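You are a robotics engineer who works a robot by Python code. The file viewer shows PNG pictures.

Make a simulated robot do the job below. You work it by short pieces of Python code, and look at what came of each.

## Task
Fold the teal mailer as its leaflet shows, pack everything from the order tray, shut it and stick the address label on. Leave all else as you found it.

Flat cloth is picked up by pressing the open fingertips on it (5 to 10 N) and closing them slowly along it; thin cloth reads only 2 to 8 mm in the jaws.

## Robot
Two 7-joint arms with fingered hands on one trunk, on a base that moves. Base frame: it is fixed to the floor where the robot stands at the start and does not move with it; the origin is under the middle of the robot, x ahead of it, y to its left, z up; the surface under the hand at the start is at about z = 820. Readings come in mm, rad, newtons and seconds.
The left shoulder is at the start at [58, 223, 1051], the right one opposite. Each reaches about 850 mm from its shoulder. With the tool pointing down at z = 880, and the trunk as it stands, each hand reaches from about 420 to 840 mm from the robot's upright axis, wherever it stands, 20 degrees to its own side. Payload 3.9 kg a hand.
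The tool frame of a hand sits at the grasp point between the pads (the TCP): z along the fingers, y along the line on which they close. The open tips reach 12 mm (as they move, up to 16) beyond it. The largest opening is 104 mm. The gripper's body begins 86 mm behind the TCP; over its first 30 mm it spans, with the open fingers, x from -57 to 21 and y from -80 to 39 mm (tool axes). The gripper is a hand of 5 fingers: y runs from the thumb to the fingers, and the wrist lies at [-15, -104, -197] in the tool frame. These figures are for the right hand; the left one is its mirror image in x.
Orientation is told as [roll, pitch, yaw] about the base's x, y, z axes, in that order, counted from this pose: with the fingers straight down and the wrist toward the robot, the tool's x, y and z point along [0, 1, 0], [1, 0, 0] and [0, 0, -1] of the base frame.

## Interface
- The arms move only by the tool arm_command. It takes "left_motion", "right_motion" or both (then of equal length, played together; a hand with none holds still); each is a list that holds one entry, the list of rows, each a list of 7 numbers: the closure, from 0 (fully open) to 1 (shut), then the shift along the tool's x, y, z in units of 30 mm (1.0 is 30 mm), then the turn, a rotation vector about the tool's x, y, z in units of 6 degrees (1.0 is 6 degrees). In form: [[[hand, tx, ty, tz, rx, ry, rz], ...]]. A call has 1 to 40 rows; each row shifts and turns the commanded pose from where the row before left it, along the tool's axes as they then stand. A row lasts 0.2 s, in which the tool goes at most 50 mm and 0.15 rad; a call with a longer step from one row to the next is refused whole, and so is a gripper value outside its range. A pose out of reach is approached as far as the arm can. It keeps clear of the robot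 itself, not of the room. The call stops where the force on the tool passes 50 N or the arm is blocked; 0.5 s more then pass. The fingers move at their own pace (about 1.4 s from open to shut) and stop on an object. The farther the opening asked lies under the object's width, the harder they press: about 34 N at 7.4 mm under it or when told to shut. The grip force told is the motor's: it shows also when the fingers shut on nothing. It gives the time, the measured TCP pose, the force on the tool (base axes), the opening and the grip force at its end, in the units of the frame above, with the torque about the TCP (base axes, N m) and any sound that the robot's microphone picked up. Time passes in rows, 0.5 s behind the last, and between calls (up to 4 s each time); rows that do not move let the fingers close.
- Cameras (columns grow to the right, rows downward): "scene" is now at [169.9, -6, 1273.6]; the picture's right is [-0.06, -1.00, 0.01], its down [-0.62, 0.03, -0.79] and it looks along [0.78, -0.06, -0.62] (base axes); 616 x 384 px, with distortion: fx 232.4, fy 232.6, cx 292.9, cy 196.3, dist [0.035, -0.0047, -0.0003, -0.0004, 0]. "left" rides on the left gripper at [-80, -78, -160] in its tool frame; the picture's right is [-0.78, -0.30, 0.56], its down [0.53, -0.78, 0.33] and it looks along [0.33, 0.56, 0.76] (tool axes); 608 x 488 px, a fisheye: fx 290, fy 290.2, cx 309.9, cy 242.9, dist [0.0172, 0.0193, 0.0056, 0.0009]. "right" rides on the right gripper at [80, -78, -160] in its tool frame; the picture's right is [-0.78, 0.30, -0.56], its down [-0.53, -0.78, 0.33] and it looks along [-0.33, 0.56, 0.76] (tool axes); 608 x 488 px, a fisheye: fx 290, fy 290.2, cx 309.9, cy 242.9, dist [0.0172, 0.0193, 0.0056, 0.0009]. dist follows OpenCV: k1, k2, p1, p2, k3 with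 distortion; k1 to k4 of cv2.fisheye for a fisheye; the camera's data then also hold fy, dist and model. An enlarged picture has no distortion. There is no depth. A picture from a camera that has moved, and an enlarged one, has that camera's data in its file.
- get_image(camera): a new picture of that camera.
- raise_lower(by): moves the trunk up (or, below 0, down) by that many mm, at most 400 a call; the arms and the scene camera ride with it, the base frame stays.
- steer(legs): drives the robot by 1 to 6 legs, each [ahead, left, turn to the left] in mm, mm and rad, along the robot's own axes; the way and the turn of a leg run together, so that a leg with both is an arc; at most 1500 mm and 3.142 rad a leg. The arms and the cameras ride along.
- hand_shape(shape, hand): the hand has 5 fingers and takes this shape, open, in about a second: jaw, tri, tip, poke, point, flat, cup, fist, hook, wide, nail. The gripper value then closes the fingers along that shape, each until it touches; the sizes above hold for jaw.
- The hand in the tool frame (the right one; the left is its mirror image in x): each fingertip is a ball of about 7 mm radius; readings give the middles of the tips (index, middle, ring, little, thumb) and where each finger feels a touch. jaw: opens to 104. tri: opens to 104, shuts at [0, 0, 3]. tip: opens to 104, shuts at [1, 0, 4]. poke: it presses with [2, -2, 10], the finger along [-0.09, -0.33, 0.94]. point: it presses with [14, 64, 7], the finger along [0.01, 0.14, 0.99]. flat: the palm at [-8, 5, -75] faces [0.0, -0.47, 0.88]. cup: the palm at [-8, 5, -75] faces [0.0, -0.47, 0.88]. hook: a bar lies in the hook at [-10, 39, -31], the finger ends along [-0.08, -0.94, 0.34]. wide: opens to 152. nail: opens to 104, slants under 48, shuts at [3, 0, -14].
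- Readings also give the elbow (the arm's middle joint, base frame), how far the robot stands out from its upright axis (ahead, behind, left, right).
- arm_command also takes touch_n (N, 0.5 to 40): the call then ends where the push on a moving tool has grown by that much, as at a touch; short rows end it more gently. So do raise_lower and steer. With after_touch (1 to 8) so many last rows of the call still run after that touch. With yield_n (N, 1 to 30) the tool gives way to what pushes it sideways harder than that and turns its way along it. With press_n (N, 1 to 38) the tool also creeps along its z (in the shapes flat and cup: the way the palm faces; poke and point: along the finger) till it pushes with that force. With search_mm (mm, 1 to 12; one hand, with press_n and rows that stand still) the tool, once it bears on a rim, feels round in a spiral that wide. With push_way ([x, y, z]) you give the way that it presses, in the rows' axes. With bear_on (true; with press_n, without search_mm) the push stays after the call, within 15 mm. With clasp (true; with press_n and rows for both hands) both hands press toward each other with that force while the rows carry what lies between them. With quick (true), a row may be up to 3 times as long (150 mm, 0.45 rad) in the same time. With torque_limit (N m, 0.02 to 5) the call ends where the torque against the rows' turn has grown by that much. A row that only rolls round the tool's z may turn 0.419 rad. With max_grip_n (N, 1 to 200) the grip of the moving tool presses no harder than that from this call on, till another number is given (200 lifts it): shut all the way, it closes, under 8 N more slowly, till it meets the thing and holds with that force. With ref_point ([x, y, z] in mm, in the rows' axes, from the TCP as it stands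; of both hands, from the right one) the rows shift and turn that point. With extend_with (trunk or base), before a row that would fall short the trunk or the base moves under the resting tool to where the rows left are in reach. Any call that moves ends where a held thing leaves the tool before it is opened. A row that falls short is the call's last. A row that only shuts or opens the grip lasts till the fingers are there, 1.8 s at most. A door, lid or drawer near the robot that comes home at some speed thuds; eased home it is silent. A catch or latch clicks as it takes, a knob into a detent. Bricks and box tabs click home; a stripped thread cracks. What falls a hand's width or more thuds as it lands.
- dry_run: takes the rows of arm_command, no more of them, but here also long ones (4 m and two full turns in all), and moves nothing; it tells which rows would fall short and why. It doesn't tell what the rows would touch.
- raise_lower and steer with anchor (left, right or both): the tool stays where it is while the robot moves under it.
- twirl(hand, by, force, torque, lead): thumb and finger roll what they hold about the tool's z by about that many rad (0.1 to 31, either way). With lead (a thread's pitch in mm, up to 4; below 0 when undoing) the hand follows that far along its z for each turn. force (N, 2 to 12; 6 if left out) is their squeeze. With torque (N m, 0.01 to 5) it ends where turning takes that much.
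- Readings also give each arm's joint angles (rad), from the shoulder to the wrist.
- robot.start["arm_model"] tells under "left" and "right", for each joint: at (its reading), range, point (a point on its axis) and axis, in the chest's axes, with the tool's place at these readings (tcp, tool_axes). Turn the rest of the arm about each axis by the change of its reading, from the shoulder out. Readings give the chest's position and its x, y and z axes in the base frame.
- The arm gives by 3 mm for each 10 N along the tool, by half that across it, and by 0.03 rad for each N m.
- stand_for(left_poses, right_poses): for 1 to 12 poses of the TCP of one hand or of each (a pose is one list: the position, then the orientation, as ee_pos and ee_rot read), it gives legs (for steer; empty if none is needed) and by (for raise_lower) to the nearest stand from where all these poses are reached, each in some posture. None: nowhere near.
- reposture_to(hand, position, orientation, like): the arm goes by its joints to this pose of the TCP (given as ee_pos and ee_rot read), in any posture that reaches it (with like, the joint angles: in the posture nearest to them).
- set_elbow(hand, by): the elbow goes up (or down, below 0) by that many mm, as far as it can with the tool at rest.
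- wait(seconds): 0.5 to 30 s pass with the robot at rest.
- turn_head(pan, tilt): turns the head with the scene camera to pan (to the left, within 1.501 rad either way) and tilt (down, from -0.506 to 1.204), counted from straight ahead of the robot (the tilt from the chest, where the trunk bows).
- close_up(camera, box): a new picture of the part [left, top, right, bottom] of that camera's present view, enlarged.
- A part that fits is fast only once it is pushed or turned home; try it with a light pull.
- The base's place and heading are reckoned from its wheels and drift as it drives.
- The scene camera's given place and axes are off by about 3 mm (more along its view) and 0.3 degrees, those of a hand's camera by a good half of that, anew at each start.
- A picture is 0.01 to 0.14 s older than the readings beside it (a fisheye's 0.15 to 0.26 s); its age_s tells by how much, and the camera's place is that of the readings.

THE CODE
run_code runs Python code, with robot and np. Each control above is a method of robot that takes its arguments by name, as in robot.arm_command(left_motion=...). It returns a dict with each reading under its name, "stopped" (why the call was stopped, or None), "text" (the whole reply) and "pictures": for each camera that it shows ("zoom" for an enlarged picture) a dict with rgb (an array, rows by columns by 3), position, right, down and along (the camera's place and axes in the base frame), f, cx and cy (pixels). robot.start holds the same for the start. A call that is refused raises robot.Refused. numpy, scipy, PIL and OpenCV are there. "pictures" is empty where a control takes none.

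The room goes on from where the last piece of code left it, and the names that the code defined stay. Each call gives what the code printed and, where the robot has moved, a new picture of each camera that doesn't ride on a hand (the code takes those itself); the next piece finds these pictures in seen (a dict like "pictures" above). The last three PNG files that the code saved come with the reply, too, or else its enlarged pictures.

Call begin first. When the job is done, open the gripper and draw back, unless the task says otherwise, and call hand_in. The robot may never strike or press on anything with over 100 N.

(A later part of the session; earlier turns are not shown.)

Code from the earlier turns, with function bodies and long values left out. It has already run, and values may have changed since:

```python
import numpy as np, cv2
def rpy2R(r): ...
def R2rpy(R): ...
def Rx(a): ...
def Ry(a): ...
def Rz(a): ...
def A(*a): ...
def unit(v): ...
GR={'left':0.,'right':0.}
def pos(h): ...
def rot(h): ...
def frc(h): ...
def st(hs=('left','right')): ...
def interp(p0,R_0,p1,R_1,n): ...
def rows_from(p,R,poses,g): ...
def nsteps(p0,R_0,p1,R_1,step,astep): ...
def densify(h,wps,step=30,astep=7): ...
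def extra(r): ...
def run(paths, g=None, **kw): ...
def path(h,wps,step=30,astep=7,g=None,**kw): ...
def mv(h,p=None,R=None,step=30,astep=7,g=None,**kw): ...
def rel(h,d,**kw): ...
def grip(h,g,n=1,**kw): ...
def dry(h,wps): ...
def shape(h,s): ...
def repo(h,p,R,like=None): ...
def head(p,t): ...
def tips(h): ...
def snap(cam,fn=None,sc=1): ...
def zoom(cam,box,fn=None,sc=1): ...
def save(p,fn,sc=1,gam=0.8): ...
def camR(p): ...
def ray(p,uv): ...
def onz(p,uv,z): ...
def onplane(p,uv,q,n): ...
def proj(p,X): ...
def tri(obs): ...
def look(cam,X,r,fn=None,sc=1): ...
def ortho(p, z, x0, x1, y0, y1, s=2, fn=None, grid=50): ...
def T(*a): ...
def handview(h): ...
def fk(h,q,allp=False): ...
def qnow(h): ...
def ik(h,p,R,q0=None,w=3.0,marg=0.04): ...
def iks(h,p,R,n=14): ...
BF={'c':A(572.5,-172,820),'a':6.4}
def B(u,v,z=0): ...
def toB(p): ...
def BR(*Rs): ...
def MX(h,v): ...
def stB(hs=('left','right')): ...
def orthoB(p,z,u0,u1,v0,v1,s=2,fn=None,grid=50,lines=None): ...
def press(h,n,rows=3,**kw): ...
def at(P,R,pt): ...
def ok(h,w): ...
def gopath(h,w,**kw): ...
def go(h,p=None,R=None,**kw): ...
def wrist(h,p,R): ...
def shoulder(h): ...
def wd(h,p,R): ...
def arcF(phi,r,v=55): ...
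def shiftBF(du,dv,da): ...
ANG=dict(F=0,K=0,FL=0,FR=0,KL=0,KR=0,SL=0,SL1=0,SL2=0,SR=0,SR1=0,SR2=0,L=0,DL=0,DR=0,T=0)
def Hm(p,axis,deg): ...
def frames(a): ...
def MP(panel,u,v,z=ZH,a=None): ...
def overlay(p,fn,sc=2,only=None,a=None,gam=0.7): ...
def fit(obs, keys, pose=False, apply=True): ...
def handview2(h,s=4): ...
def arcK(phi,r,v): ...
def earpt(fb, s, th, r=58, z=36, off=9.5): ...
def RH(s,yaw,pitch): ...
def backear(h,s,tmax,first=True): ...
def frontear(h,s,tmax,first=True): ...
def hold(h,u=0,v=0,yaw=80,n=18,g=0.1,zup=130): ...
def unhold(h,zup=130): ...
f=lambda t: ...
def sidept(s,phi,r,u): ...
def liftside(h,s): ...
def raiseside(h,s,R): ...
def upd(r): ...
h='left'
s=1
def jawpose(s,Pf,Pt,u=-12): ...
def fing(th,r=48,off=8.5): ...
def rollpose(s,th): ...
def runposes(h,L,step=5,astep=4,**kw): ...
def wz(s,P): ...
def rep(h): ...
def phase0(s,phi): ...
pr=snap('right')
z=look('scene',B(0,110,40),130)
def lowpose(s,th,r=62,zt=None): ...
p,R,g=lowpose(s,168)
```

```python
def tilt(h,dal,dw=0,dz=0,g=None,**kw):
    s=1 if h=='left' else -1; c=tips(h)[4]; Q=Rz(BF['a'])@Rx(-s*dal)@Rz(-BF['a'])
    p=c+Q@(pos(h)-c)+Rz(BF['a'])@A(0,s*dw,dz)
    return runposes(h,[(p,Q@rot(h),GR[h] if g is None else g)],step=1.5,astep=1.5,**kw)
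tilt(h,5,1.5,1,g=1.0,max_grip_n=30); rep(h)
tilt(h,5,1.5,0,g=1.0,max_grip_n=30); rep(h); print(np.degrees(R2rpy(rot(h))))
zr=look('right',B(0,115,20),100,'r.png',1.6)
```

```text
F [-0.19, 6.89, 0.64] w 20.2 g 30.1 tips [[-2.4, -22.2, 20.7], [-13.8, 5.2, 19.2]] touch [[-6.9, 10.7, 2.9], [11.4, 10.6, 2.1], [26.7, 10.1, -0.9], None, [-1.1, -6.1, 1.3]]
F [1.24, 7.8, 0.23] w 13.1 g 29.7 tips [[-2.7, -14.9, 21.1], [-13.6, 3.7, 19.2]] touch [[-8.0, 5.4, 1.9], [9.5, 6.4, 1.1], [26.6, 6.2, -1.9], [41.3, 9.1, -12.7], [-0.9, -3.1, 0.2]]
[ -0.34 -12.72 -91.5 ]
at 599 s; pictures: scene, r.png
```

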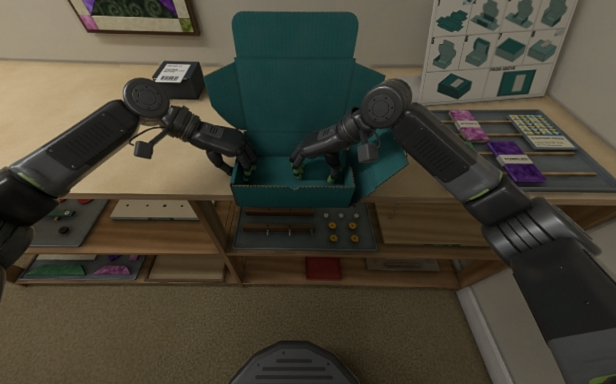

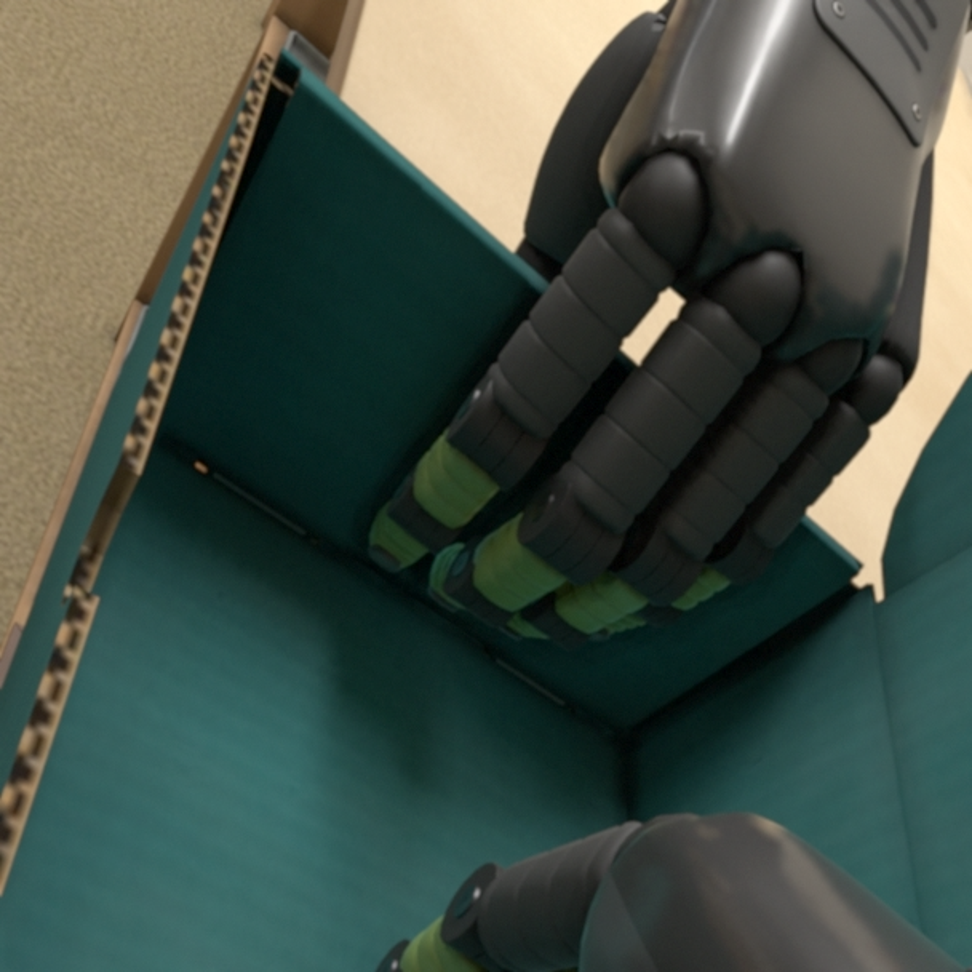

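```python
r=tilt(h,0,3,0,g=1.0,max_grip_n=30); rep(h)
r=tilt(h,-3,1.5,0,g=1.0,max_grip_n=30); rep(h)
zr=look('right',B(0,115,10),80,'r.png',1.6)
```

```text
F [0.56, 1.45, 0.23] w 12.5 g 29.8 tips [[-3.2, -13.8, 20.4], [-14.4, 4.7, 17.3]] touch [[-4.9, 7.2, 2.0], [9.5, 6.3, 0.3], [25.7, 6.5, -1.7], [41.5, 8.4, -12.9], [-1.0, -3.2, 2.2]]
F [-1.19, 1.62, -0.04] w 8.3 g 29.8 tips [[-3.3, -15.8, 21.2], [-14.7, 3.3, 18.7]] touch [[-5.9, 7.1, 2.1], [11.6, 6.9, 2.0], [27.0, 7.2, -1.9], [42.2, 9.5, -14.2], [-1.6, -2.5, 2.1]]
at 602 s; pictures: scene, r.png
```

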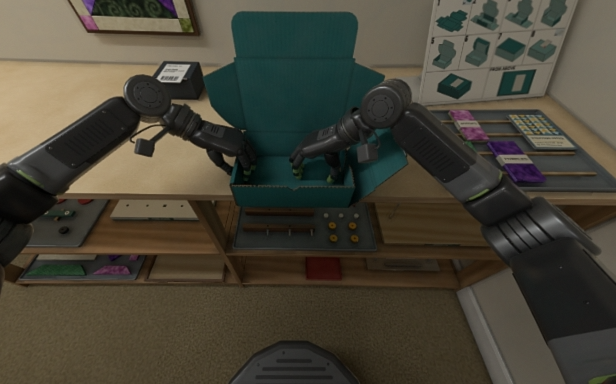

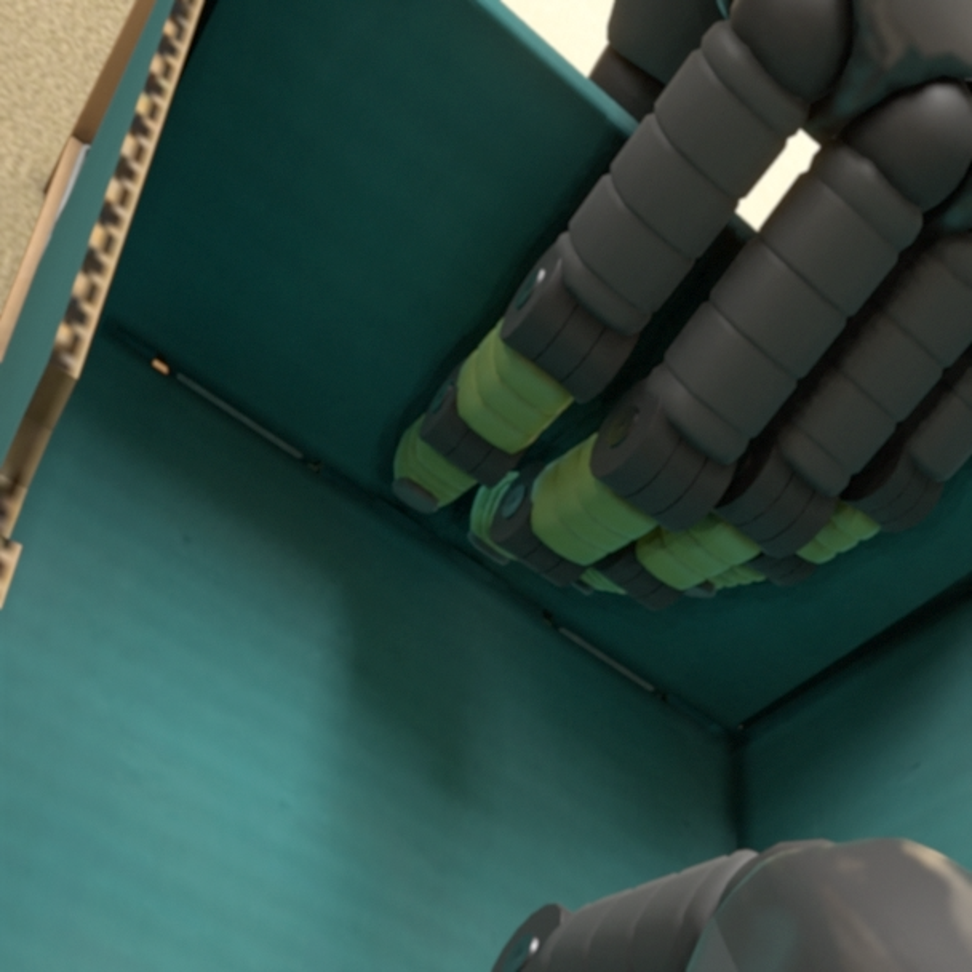

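```python
r=tilt(h,-5,1,-1,g=1.0,max_grip_n=30); rep(h)
r=tilt(h,-5,0,-1,g=1.0,max_grip_n=30); rep(h)
zr=look('right',B(0,115,10),80,'r.png',1.6)
zl=look('left',B(-82,120,60),50,'l.png',1.5)
```

```text
F [2.25, -1.46, 0.78] w 8.3 g 29.9 tips [[-0.5, -14.3, 18.5], [-12.6, 3.6, 18.4]] touch [[-6.3, 7.1, 3.0], [11.5, 6.7, 3.4], [27.1, 6.8, -1.8], None, [-0.9, -1.2, 1.9]]
  >> heard: click, click
F [0.05, -2.35, 4.4] w 8.3 g 29.7 tips [[-0.3, -14.4, 17.6], [-12.5, 3.5, 18.8]] touch [[-5.3, 7.2, 3.2], [10.7, 6.4, 2.7], [27.0, 5.8, -2.5], None, [-1.0, -2.9, 1.9]]
at 606 s; pictures: scene, r.png, l.png
```

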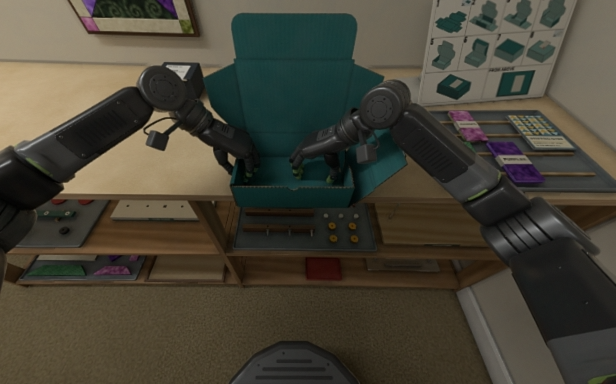

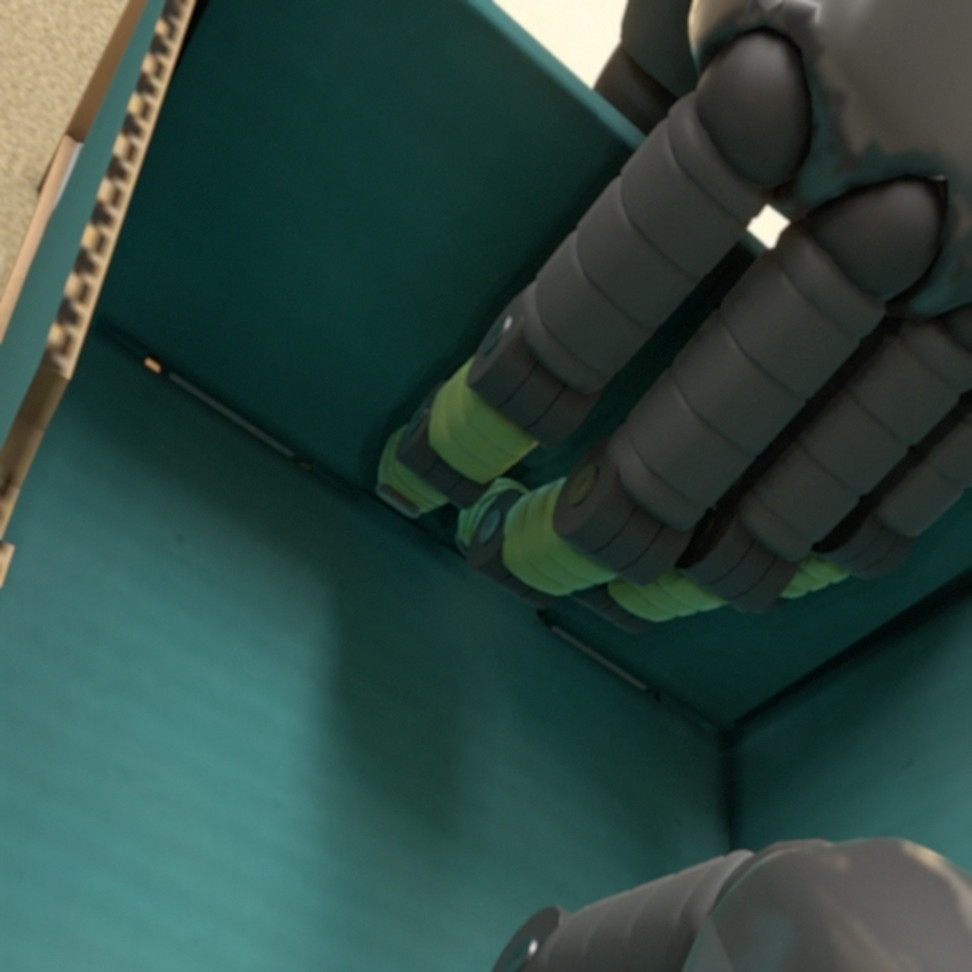

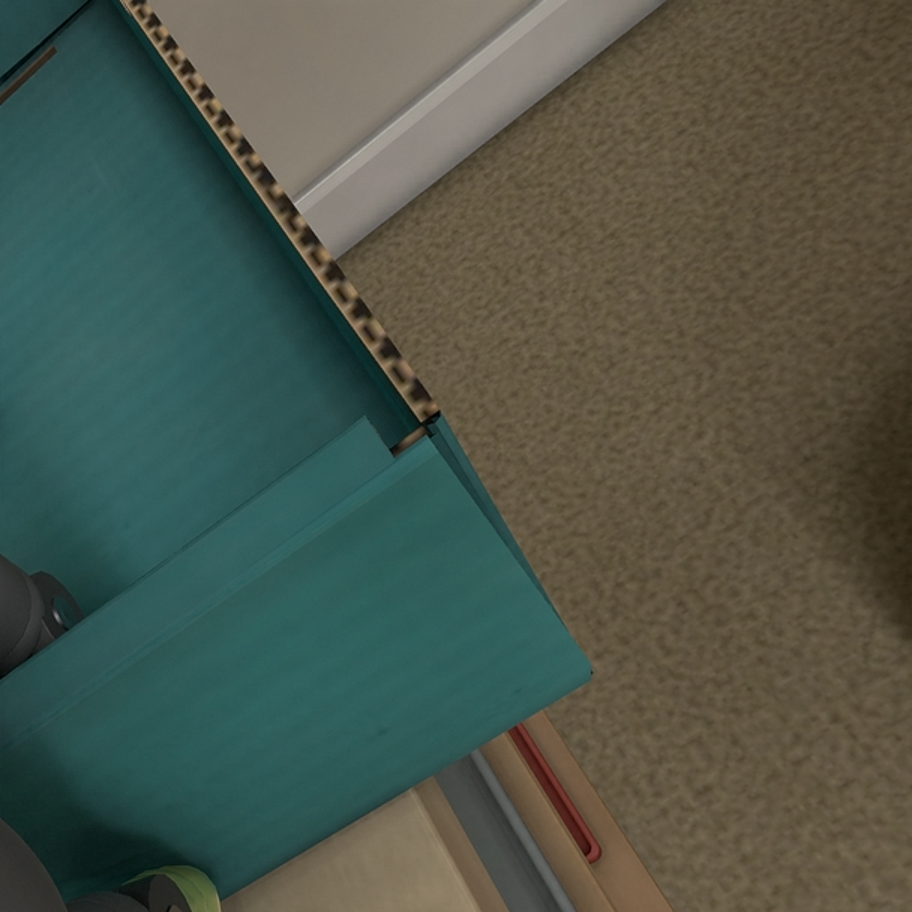

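```python
grip(h,0.6,3); rep(h)
rel(h,[0,0,95],step=10)
gopath(h,[(B(-30,260,150),RH(1,75,-5))],step=20)
ANG.update(SL=90,SL1=90,SL2=90,K=88)
zr=look('right',B(0,115,30),100,'r.png',1.6)
pl=snap('left'); overlay(pl,'l.png')
z=look('scene',B(0,0,90),330); overlay(z,'a.png')
```

```text
>> heard: click, click
F [-0.13, -0.35, -0.13] w 40.9 g 0.0 tips [[-0.6, -30.8, 17.5], [-11.9, 25.2, 18.3]] touch None
at 615 s; pictures: scene, r.png, l.png, a.png
```

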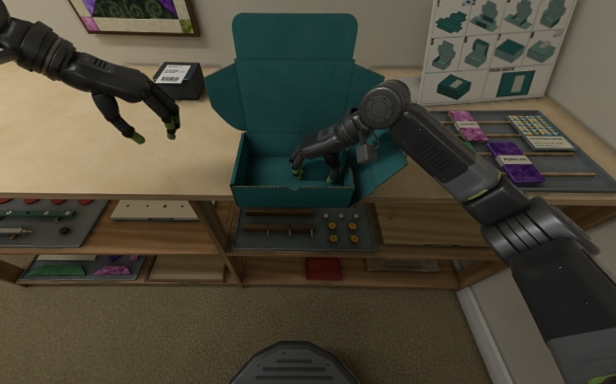

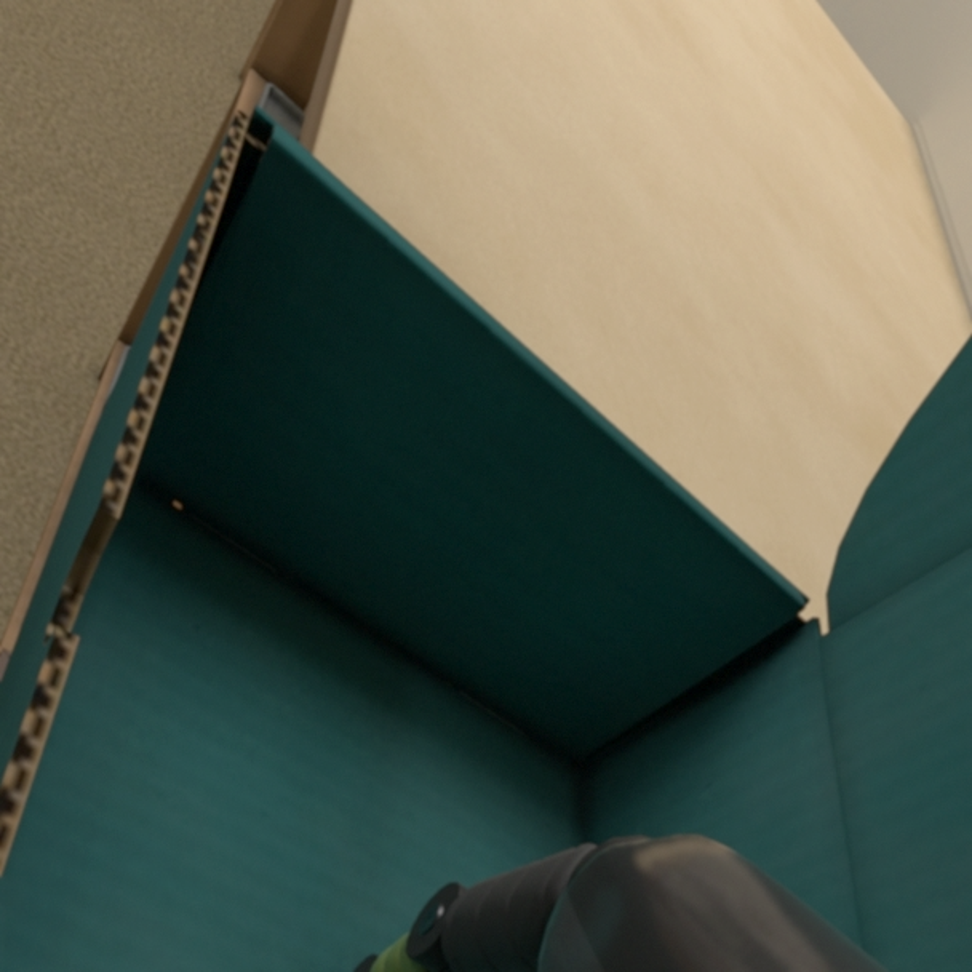

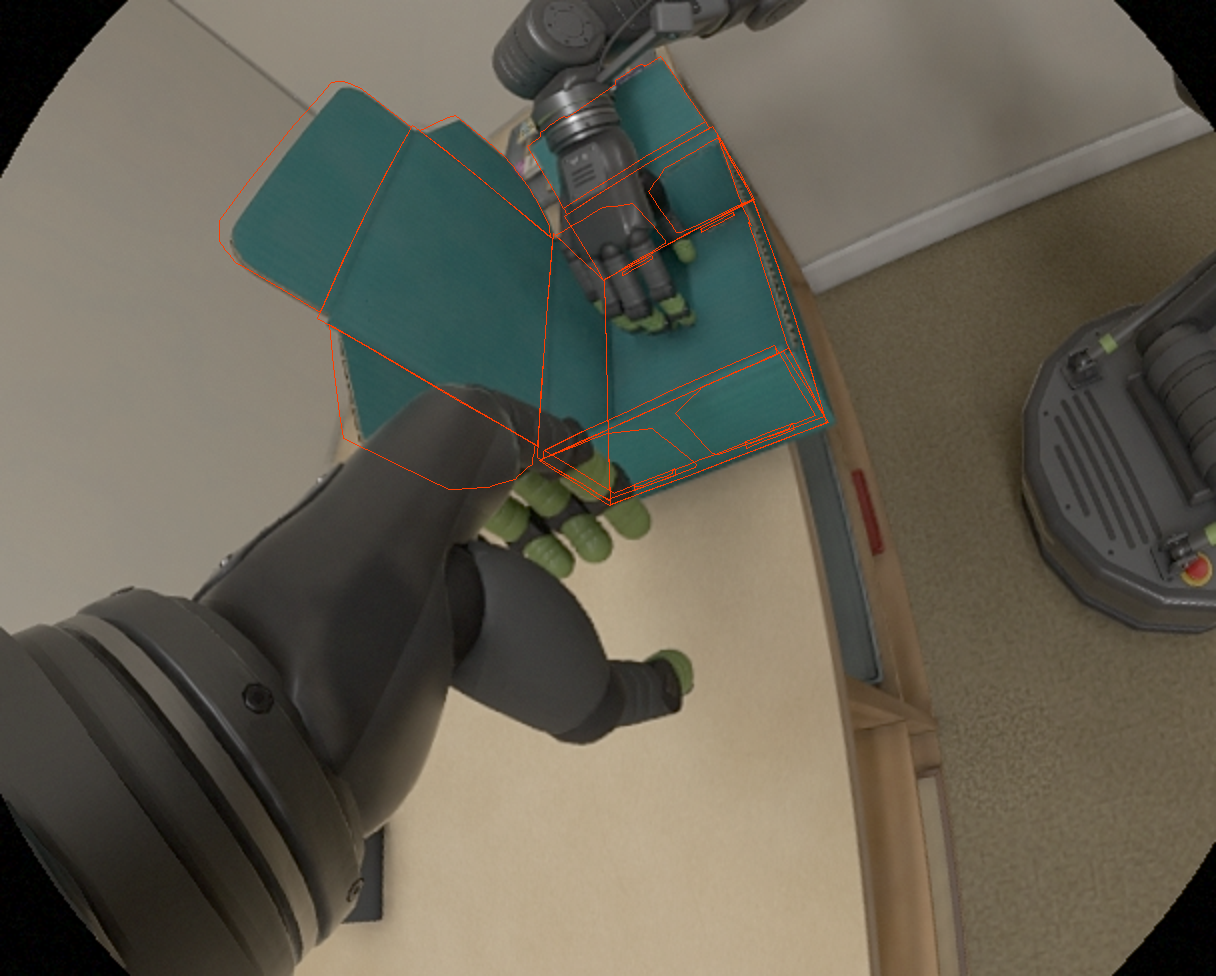

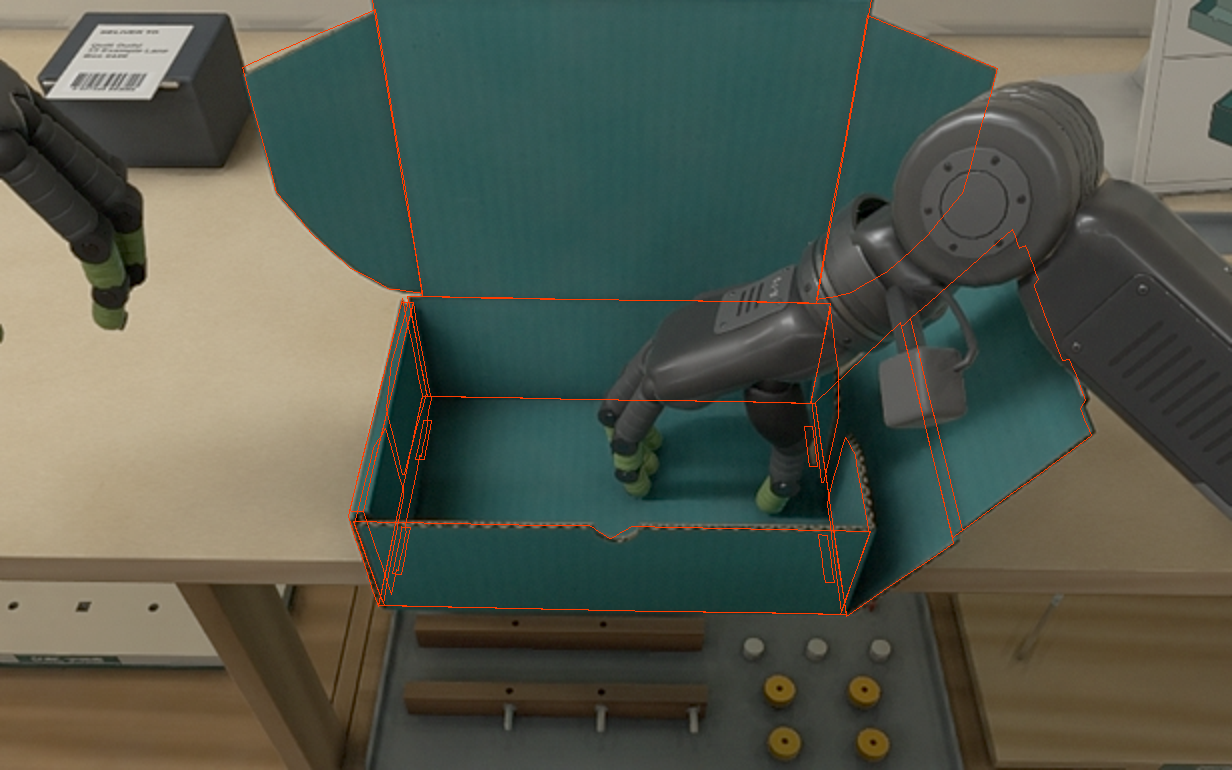

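```python
unhold('right',185)
gopath('right',[(B(-20,-300,200),RH(-1,80,0))],step=20)
go('left',B(-10,55,135),RH(1,78,0),step=20,g=0.42)
hold('left',-5,53,yaw=78,n=22,g=0.42,zup=125)
h='right'; s=-1
L0=[jawpose(s,(150,150),(207,93)),jawpose(s,(135,120),(192,63)),jawpose(s,(105,100),(162,43))]
print([wd(h,*x[:2]) for x in L0+[rollpose(s,t) for t in (0,60,120,180)]])
runposes(h,L0,step=12,astep=6); rep(h)
runposes(h,[phase0(s,p) for p in (55,65,75,85)]+[rollpose(s,0)]); rep(h)
ANG['SR']=90
z=look('scene',B(0,-110,70),170); overlay(z,'a.png')
pl=snap('left'); overlay(pl,'l.png')
```

```text
left tcpB [-3.6 49.6 14.5] FB [ 0.1  1.4 21.8] w 61.8 g 0.1 q [ 1.5   0.58 -1.28  1.55  1.66 -1.14 -0.51] stop None
[560, 555, 545, 506, 497, 485, 483]
F [-0.37, 0.05, 0.56] w 66.2 g 0.0 tips [[-0.2, 106.2, 99.3], [-11.5, 163.6, 43.2]] touch None
F [0.24, -0.37, -0.08] w 67.3 g 0.1 tips [[-2.0, 6.8, 132.6], [-12.7, 64.6, 74.6]] touch [[10.6, 44.3, 12.0], None, None, None, None]
at 641 s; pictures: scene, a.png, l.png
```

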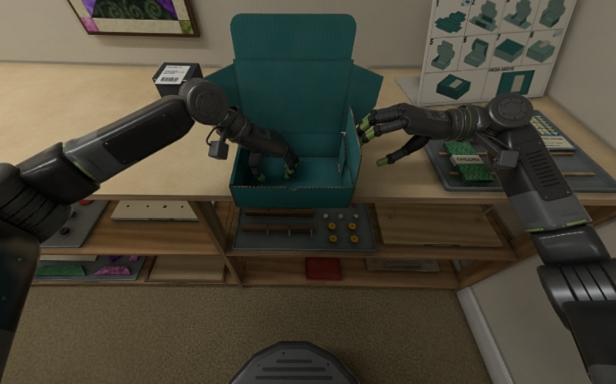

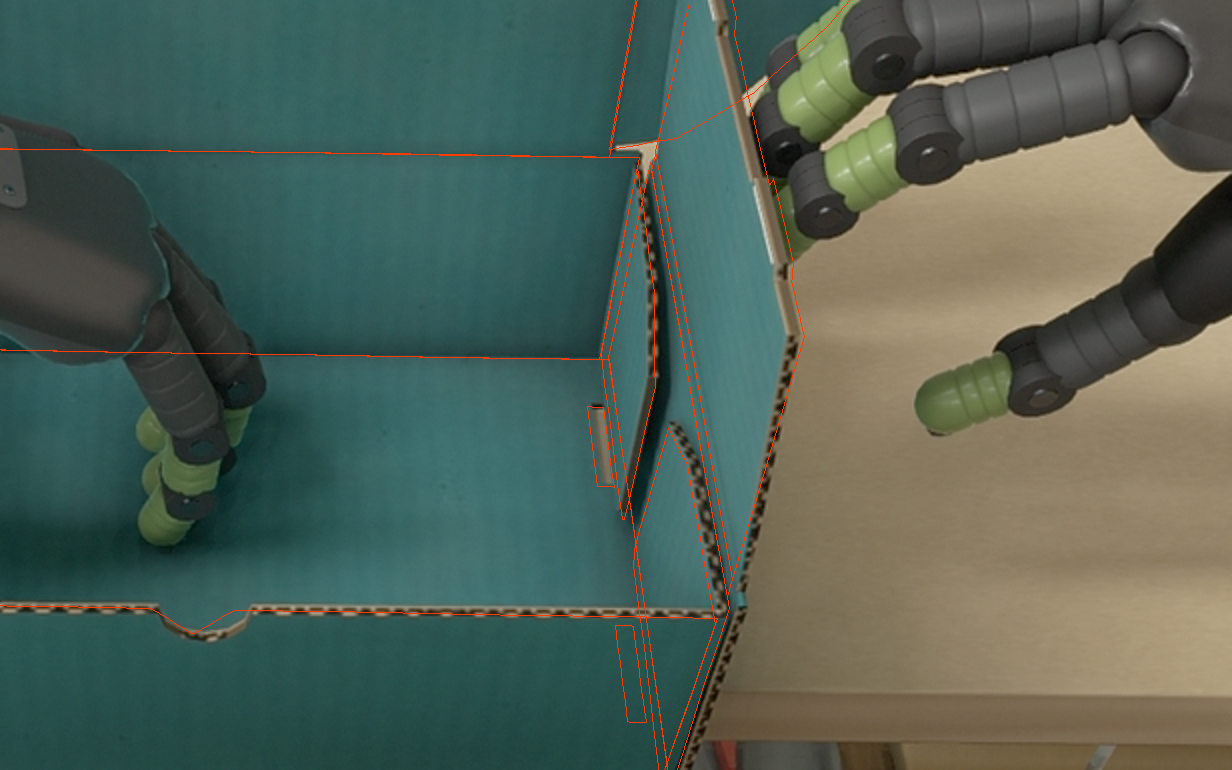

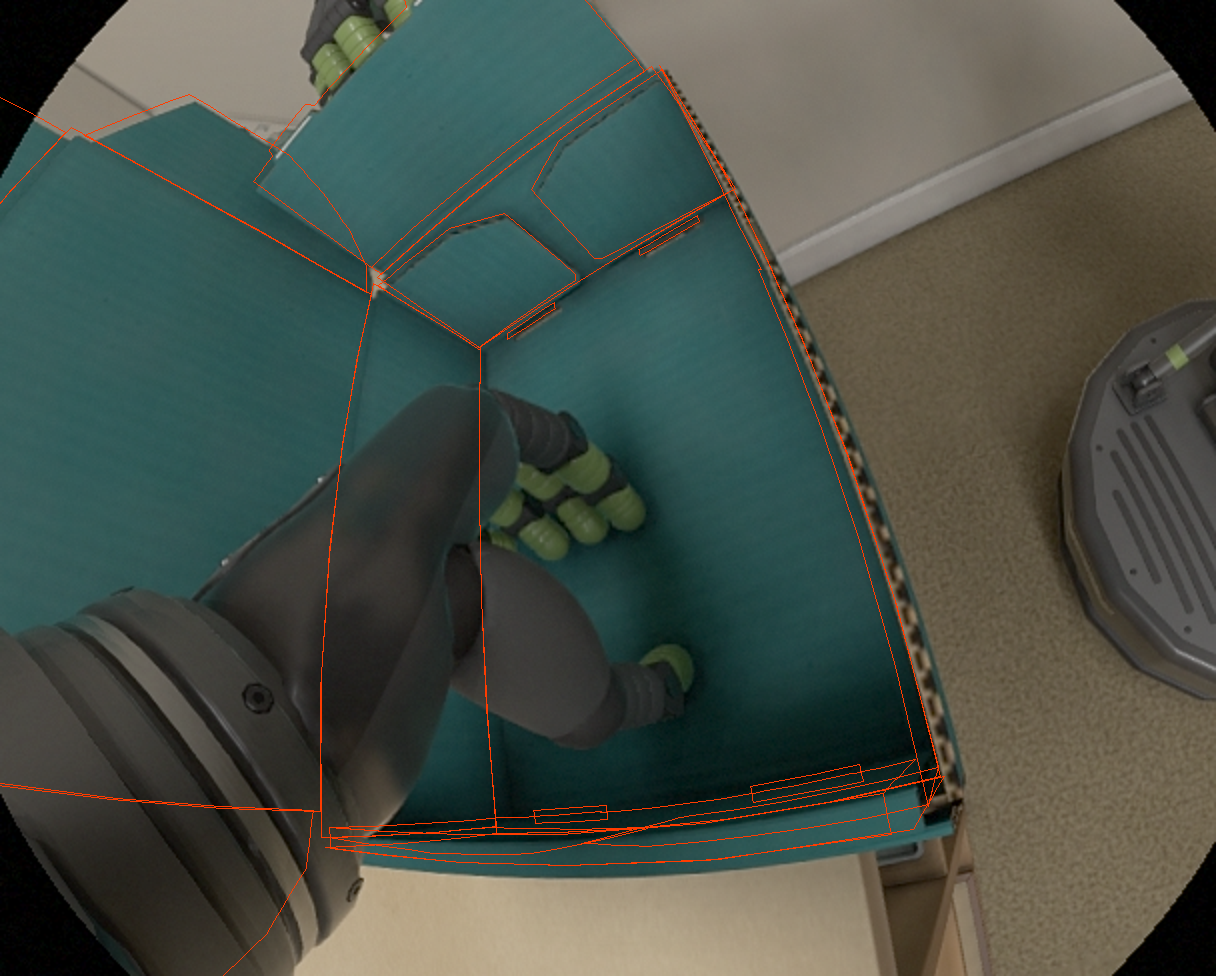

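```python
for t in (25,50,75):
    runposes(h,[rollpose(s,t-12),rollpose(s,t)]); rep(h)
for t in (90,105,120,135):
    runposes(h,[rollpose(s,t)],step=6,astep=5); rep(h)
runposes(h,[lowpose(s,148,r=56,zt=30)],step=5,astep=4); rep(h)
runposes(h,[lowpose(s,160)],step=4,astep=4,max_grip_n=30); rep(h)
ANG.update(SR1=85,SR2=75)
z=look('scene',B(0,-110,50),150); overlay(z,'a.png')
zl=look('left',B(0,-115,20),100,'l.png',1.6)
```

```text
F [0.64, -2.26, 0.29] w 67.7 g 0.1 tips [[-1.0, -15.2, 129.5], [-11.9, 42.9, 71.7]] touch [[10.1, 43.1, 12.5], None, None, None, None]
F [-1.04, -2.2, 1.24] w 67.0 g 0.1 tips [[1.7, -33.7, 121.3], [-8.8, 24.9, 64.3]] touch [None, [-7.5, 40.7, 12.1], None, None, None]
F [-0.03, 0.0, 2.07] w 67.7 g 0.1 tips [[-1.6, -52.2, 104.9], [-12.0, 8.0, 49.4]] touch [None, [-9.5, 41.3, 11.8], None, None, None]
F [-0.16, -2.71, 3.06] w 55.6 g 0.9 tips [[-2.6, -50.5, 88.0], [-13.8, 7.5, 47.3]] touch [None, [-12.6, 35.5, 12.1], None, None, [0.2, -30.0, 7.6]]
F [-0.6, -0.27, 2.06] w 58.0 g 0.0 tips [[-0.4, -55.4, 74.1], [-10.5, 9.3, 41.0]] touch [[5.3, 32.3, 8.0], [-13.0, 34.4, 10.7], None, None, None]
F [-0.12, -1.35, 1.7] w 48.0 g 1.3 tips [[-0.8, -51.9, 62.4], [-12.1, 7.3, 40.1]] touch [[6.4, 27.7, 8.9], [-11.0, 28.1, 8.1], None, None, [-0.2, -25.2, 4.7]]
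F [0.01, -0.56, 2.36] w 41.1 g 1.0 tips [[0.3, -48.0, 51.5], [-12.2, 7.3, 39.0]] touch [[5.5, 22.8, 6.2], None, None, None, [0.0, -21.0, 5.1]]
F [-0.84, -1.78, 4.03] w 37.5 g 1.5 tips [[-1.7, -43.9, 35.2], [-13.0, 9.0, 30.3]] touch [[5.5, 19.7, 5.7], None, [-28.3, 18.4, 3.1], None, [0.0, -18.2, 4.3]]
F [-0.33, -3.48, 5.5] w 29.1 g 1.4 tips [[-1.5, -39.1, 23.1], [-12.1, 9.2, 22.5]] touch [[6.0, 17.1, 6.4], None, [-27.6, 15.8, 2.1], None, [-0.6, -15.6, 3.4]]
at 659 s; pictures: scene, a.png, l.png
```

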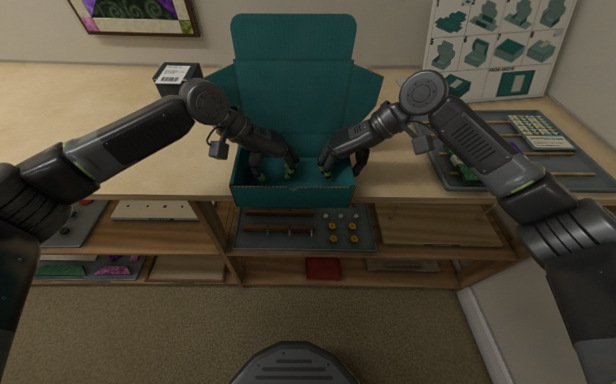

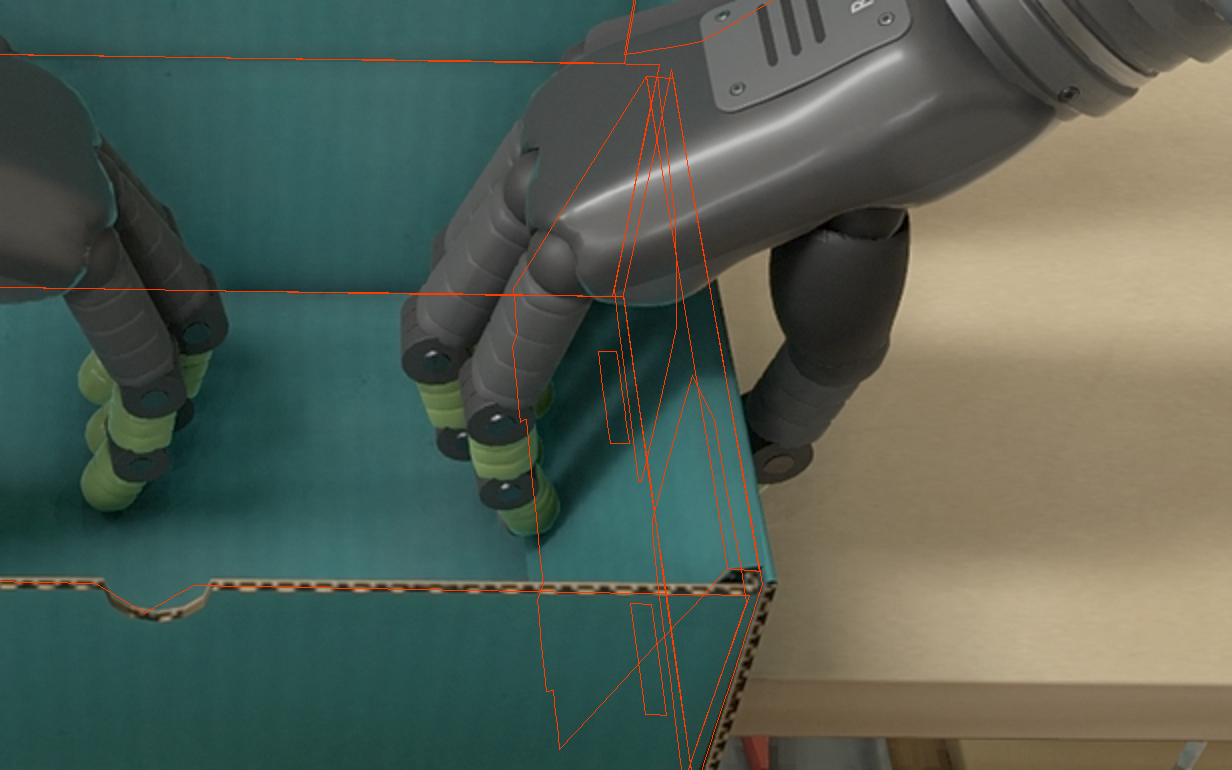

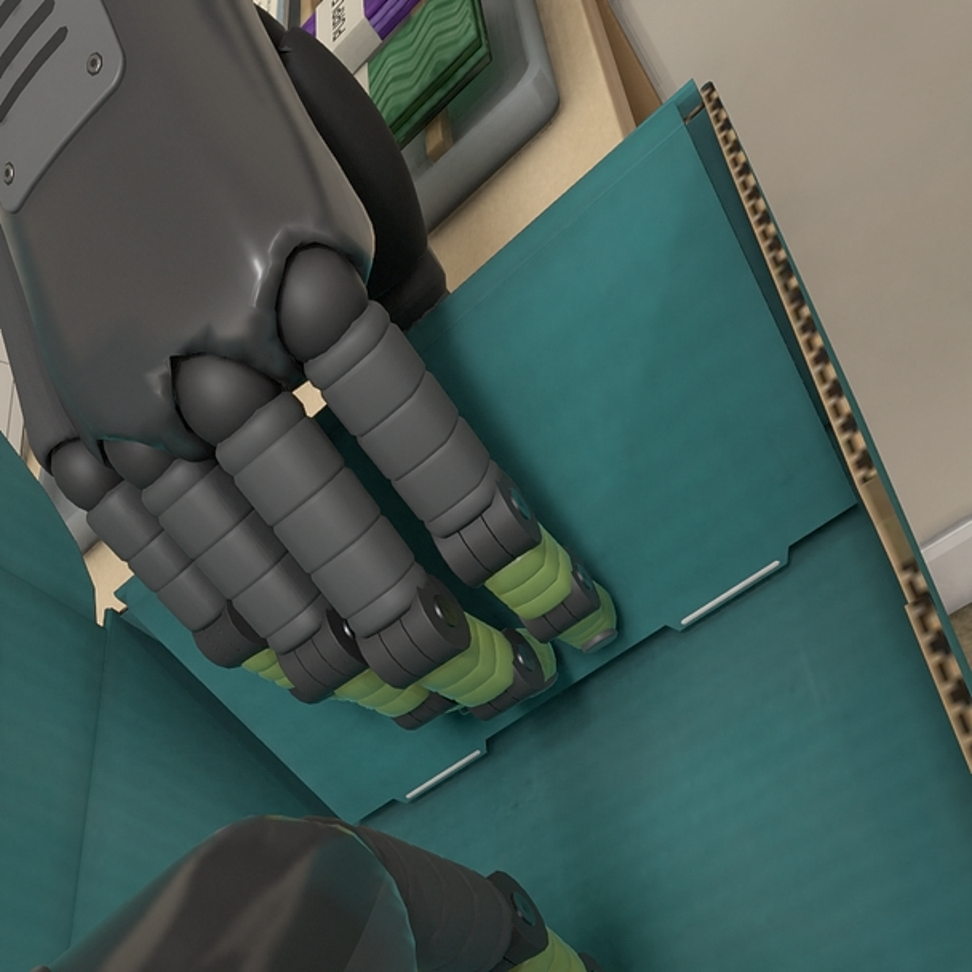

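```python
p,R,g=lowpose(s,167); runposes(h,[(p,R,0.82)],step=4,astep=4,max_grip_n=30); rep(h)
tilt(h,5,1.5,1,g=1.0,max_grip_n=30); rep(h)
tilt(h,5,2,0,g=1.0,max_grip_n=30); rep(h)
tilt(h,0,2.5,0,g=1.0,max_grip_n=30); rep(h)
zl=look('left',B(0,-115,20),100,'l.png',1.6)
```

```text
F [0.24, -4.43, 7.53] w 23.5 g 23.1 tips [[0.1, -25.7, 22.5], [-11.2, 8.5, 20.0]] touch [[5.5, 12.5, 4.5], [-11.2, 12.5, 3.3], [-26.8, 12.7, 0.9], None, [-0.4, -11.3, 1.8]]
F [1.09, -5.64, 0.3] w 12.5 g 29.6 tips [[-1.4, -18.6, 21.9], [-12.1, 1.2, 20.6]] touch [[7.0, 5.7, 2.6], [-9.8, 6.0, 1.0], [-27.3, 6.6, -1.0], [-42.2, 8.9, -13.5], [1.0, -2.8, 0.5]]
F [2.79, 0.9, -0.11] w 12.1 g 30.1 tips [[-0.4, -18.6, 23.6], [-11.8, 0.6, 20.5]] touch [[8.1, 7.5, 1.8], [-10.7, 6.3, 1.0], [-27.4, 7.4, -1.6], [-41.6, 10.1, -13.2], [0.7, -3.2, 1.1]]
F [2.54, 3.81, 0.09] w 11.4 g 29.5 tips [[-1.1, -17.0, 23.8], [-12.4, 2.2, 20.6]] touch [[7.8, 6.3, 1.9], [-11.2, 7.6, 0.1], [-27.9, 8.7, -1.0], [-42.0, 9.9, -13.1], [1.4, -3.7, 1.7]]
at 665 s; pictures: scene, l.png
```

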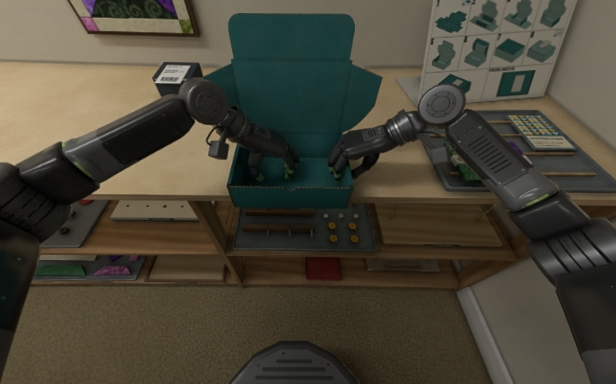

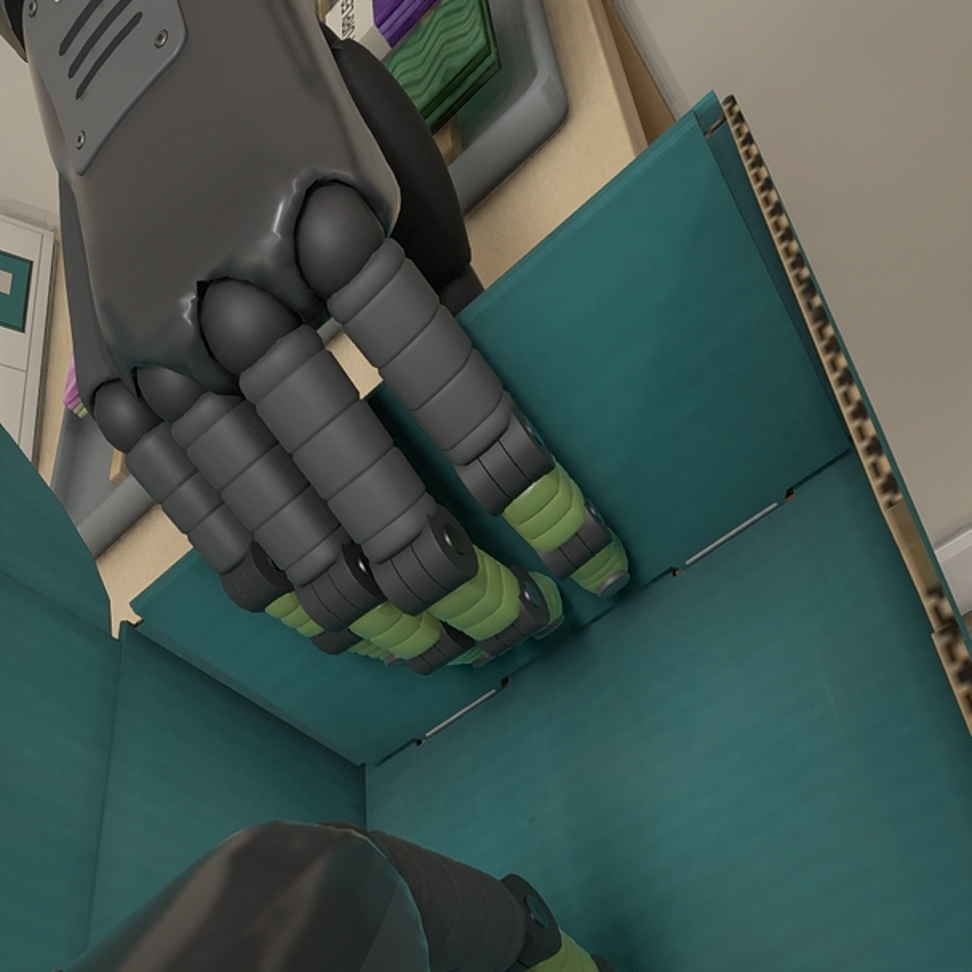

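```python
for da,dz in ((-4,0),(-5,-1),(-5,-1)):
    tilt(h,da,0,dz,g=1.0,max_grip_n=30); rep(h)
grip(h,0.6,3); rep(h)
zl=look('left',B(0,-115,20),100,'l.png',1.6)
```

```text
F [0.87, 3.89, 0.51] w 11.8 g 30.3 tips [[-2.4, -16.4, 22.1], [-12.5, 2.3, 21.1]] touch [[8.0, 7.7, 2.0], [-10.0, 6.5, 0.6], [-27.2, 6.2, -1.2], [-42.3, 9.4, -13.2], [1.3, -2.9, 2.2]]
F [2.46, 2.46, 2.22] w 12.1 g 29.6 tips [[-1.4, -15.0, 21.7], [-12.8, 2.9, 19.6]] touch [[8.0, 6.1, 3.0], [-9.7, 6.9, 1.3], [-27.4, 7.5, -2.7], [-41.4, 6.8, -12.7], [1.8, -2.7, 1.4]]
F [0.38, 2.65, 6.59] w 9.2 g 30.2 tips [[-3.6, -17.8, 22.7], [-14.1, 1.3, 21.8]] touch [[6.4, 6.7, 4.1], [-11.4, 5.5, 0.9], [-27.0, 6.5, -0.7], None, [-0.7, -3.5, 1.5]]
  >> heard: click, click
F [0.34, -0.14, -0.2] w 40.5 g 0.2 tips [[-1.4, -34.1, 17.9], [-12.1, 22.4, 19.9]] touch None
at 673 s; pictures: scene, l.png
```

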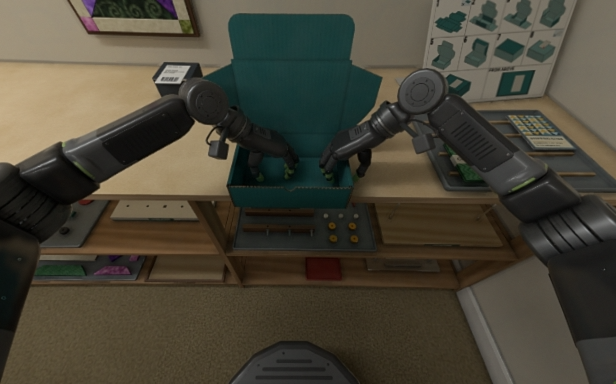

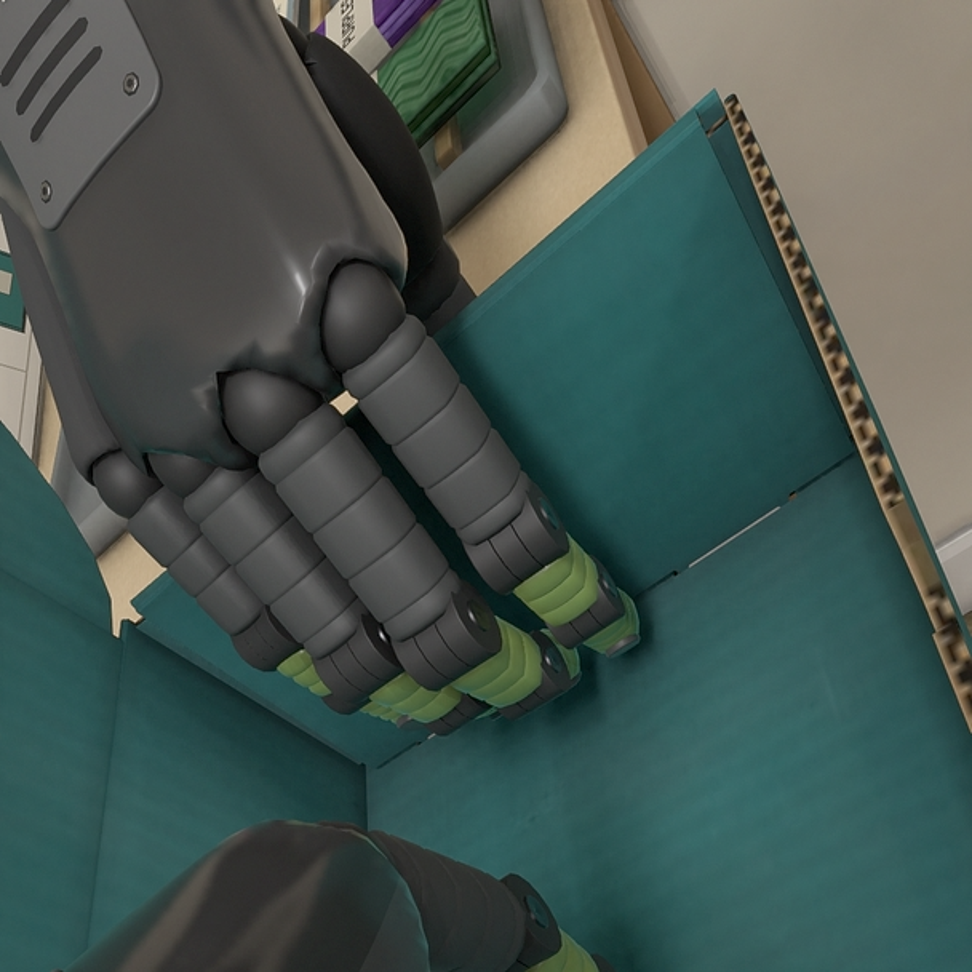

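```python
rel(h,[0,0,95],step=10)
gopath(h,[(B(-30,-230,130),RH(-1,75,-5))],step=20)
ANG.update(SR=90,SR1=90,SR2=90)
zl=look('left',B(0,-117,10),75,'l.png',1.6)
zs=look('scene',B(0,0,40),200); overlay(zs,'a.png')
zr=look('right',B(0,117,10),75,'r.png',1.6)
```

```text
at 678 s; pictures: scene, l.png, a.png, r.png
```

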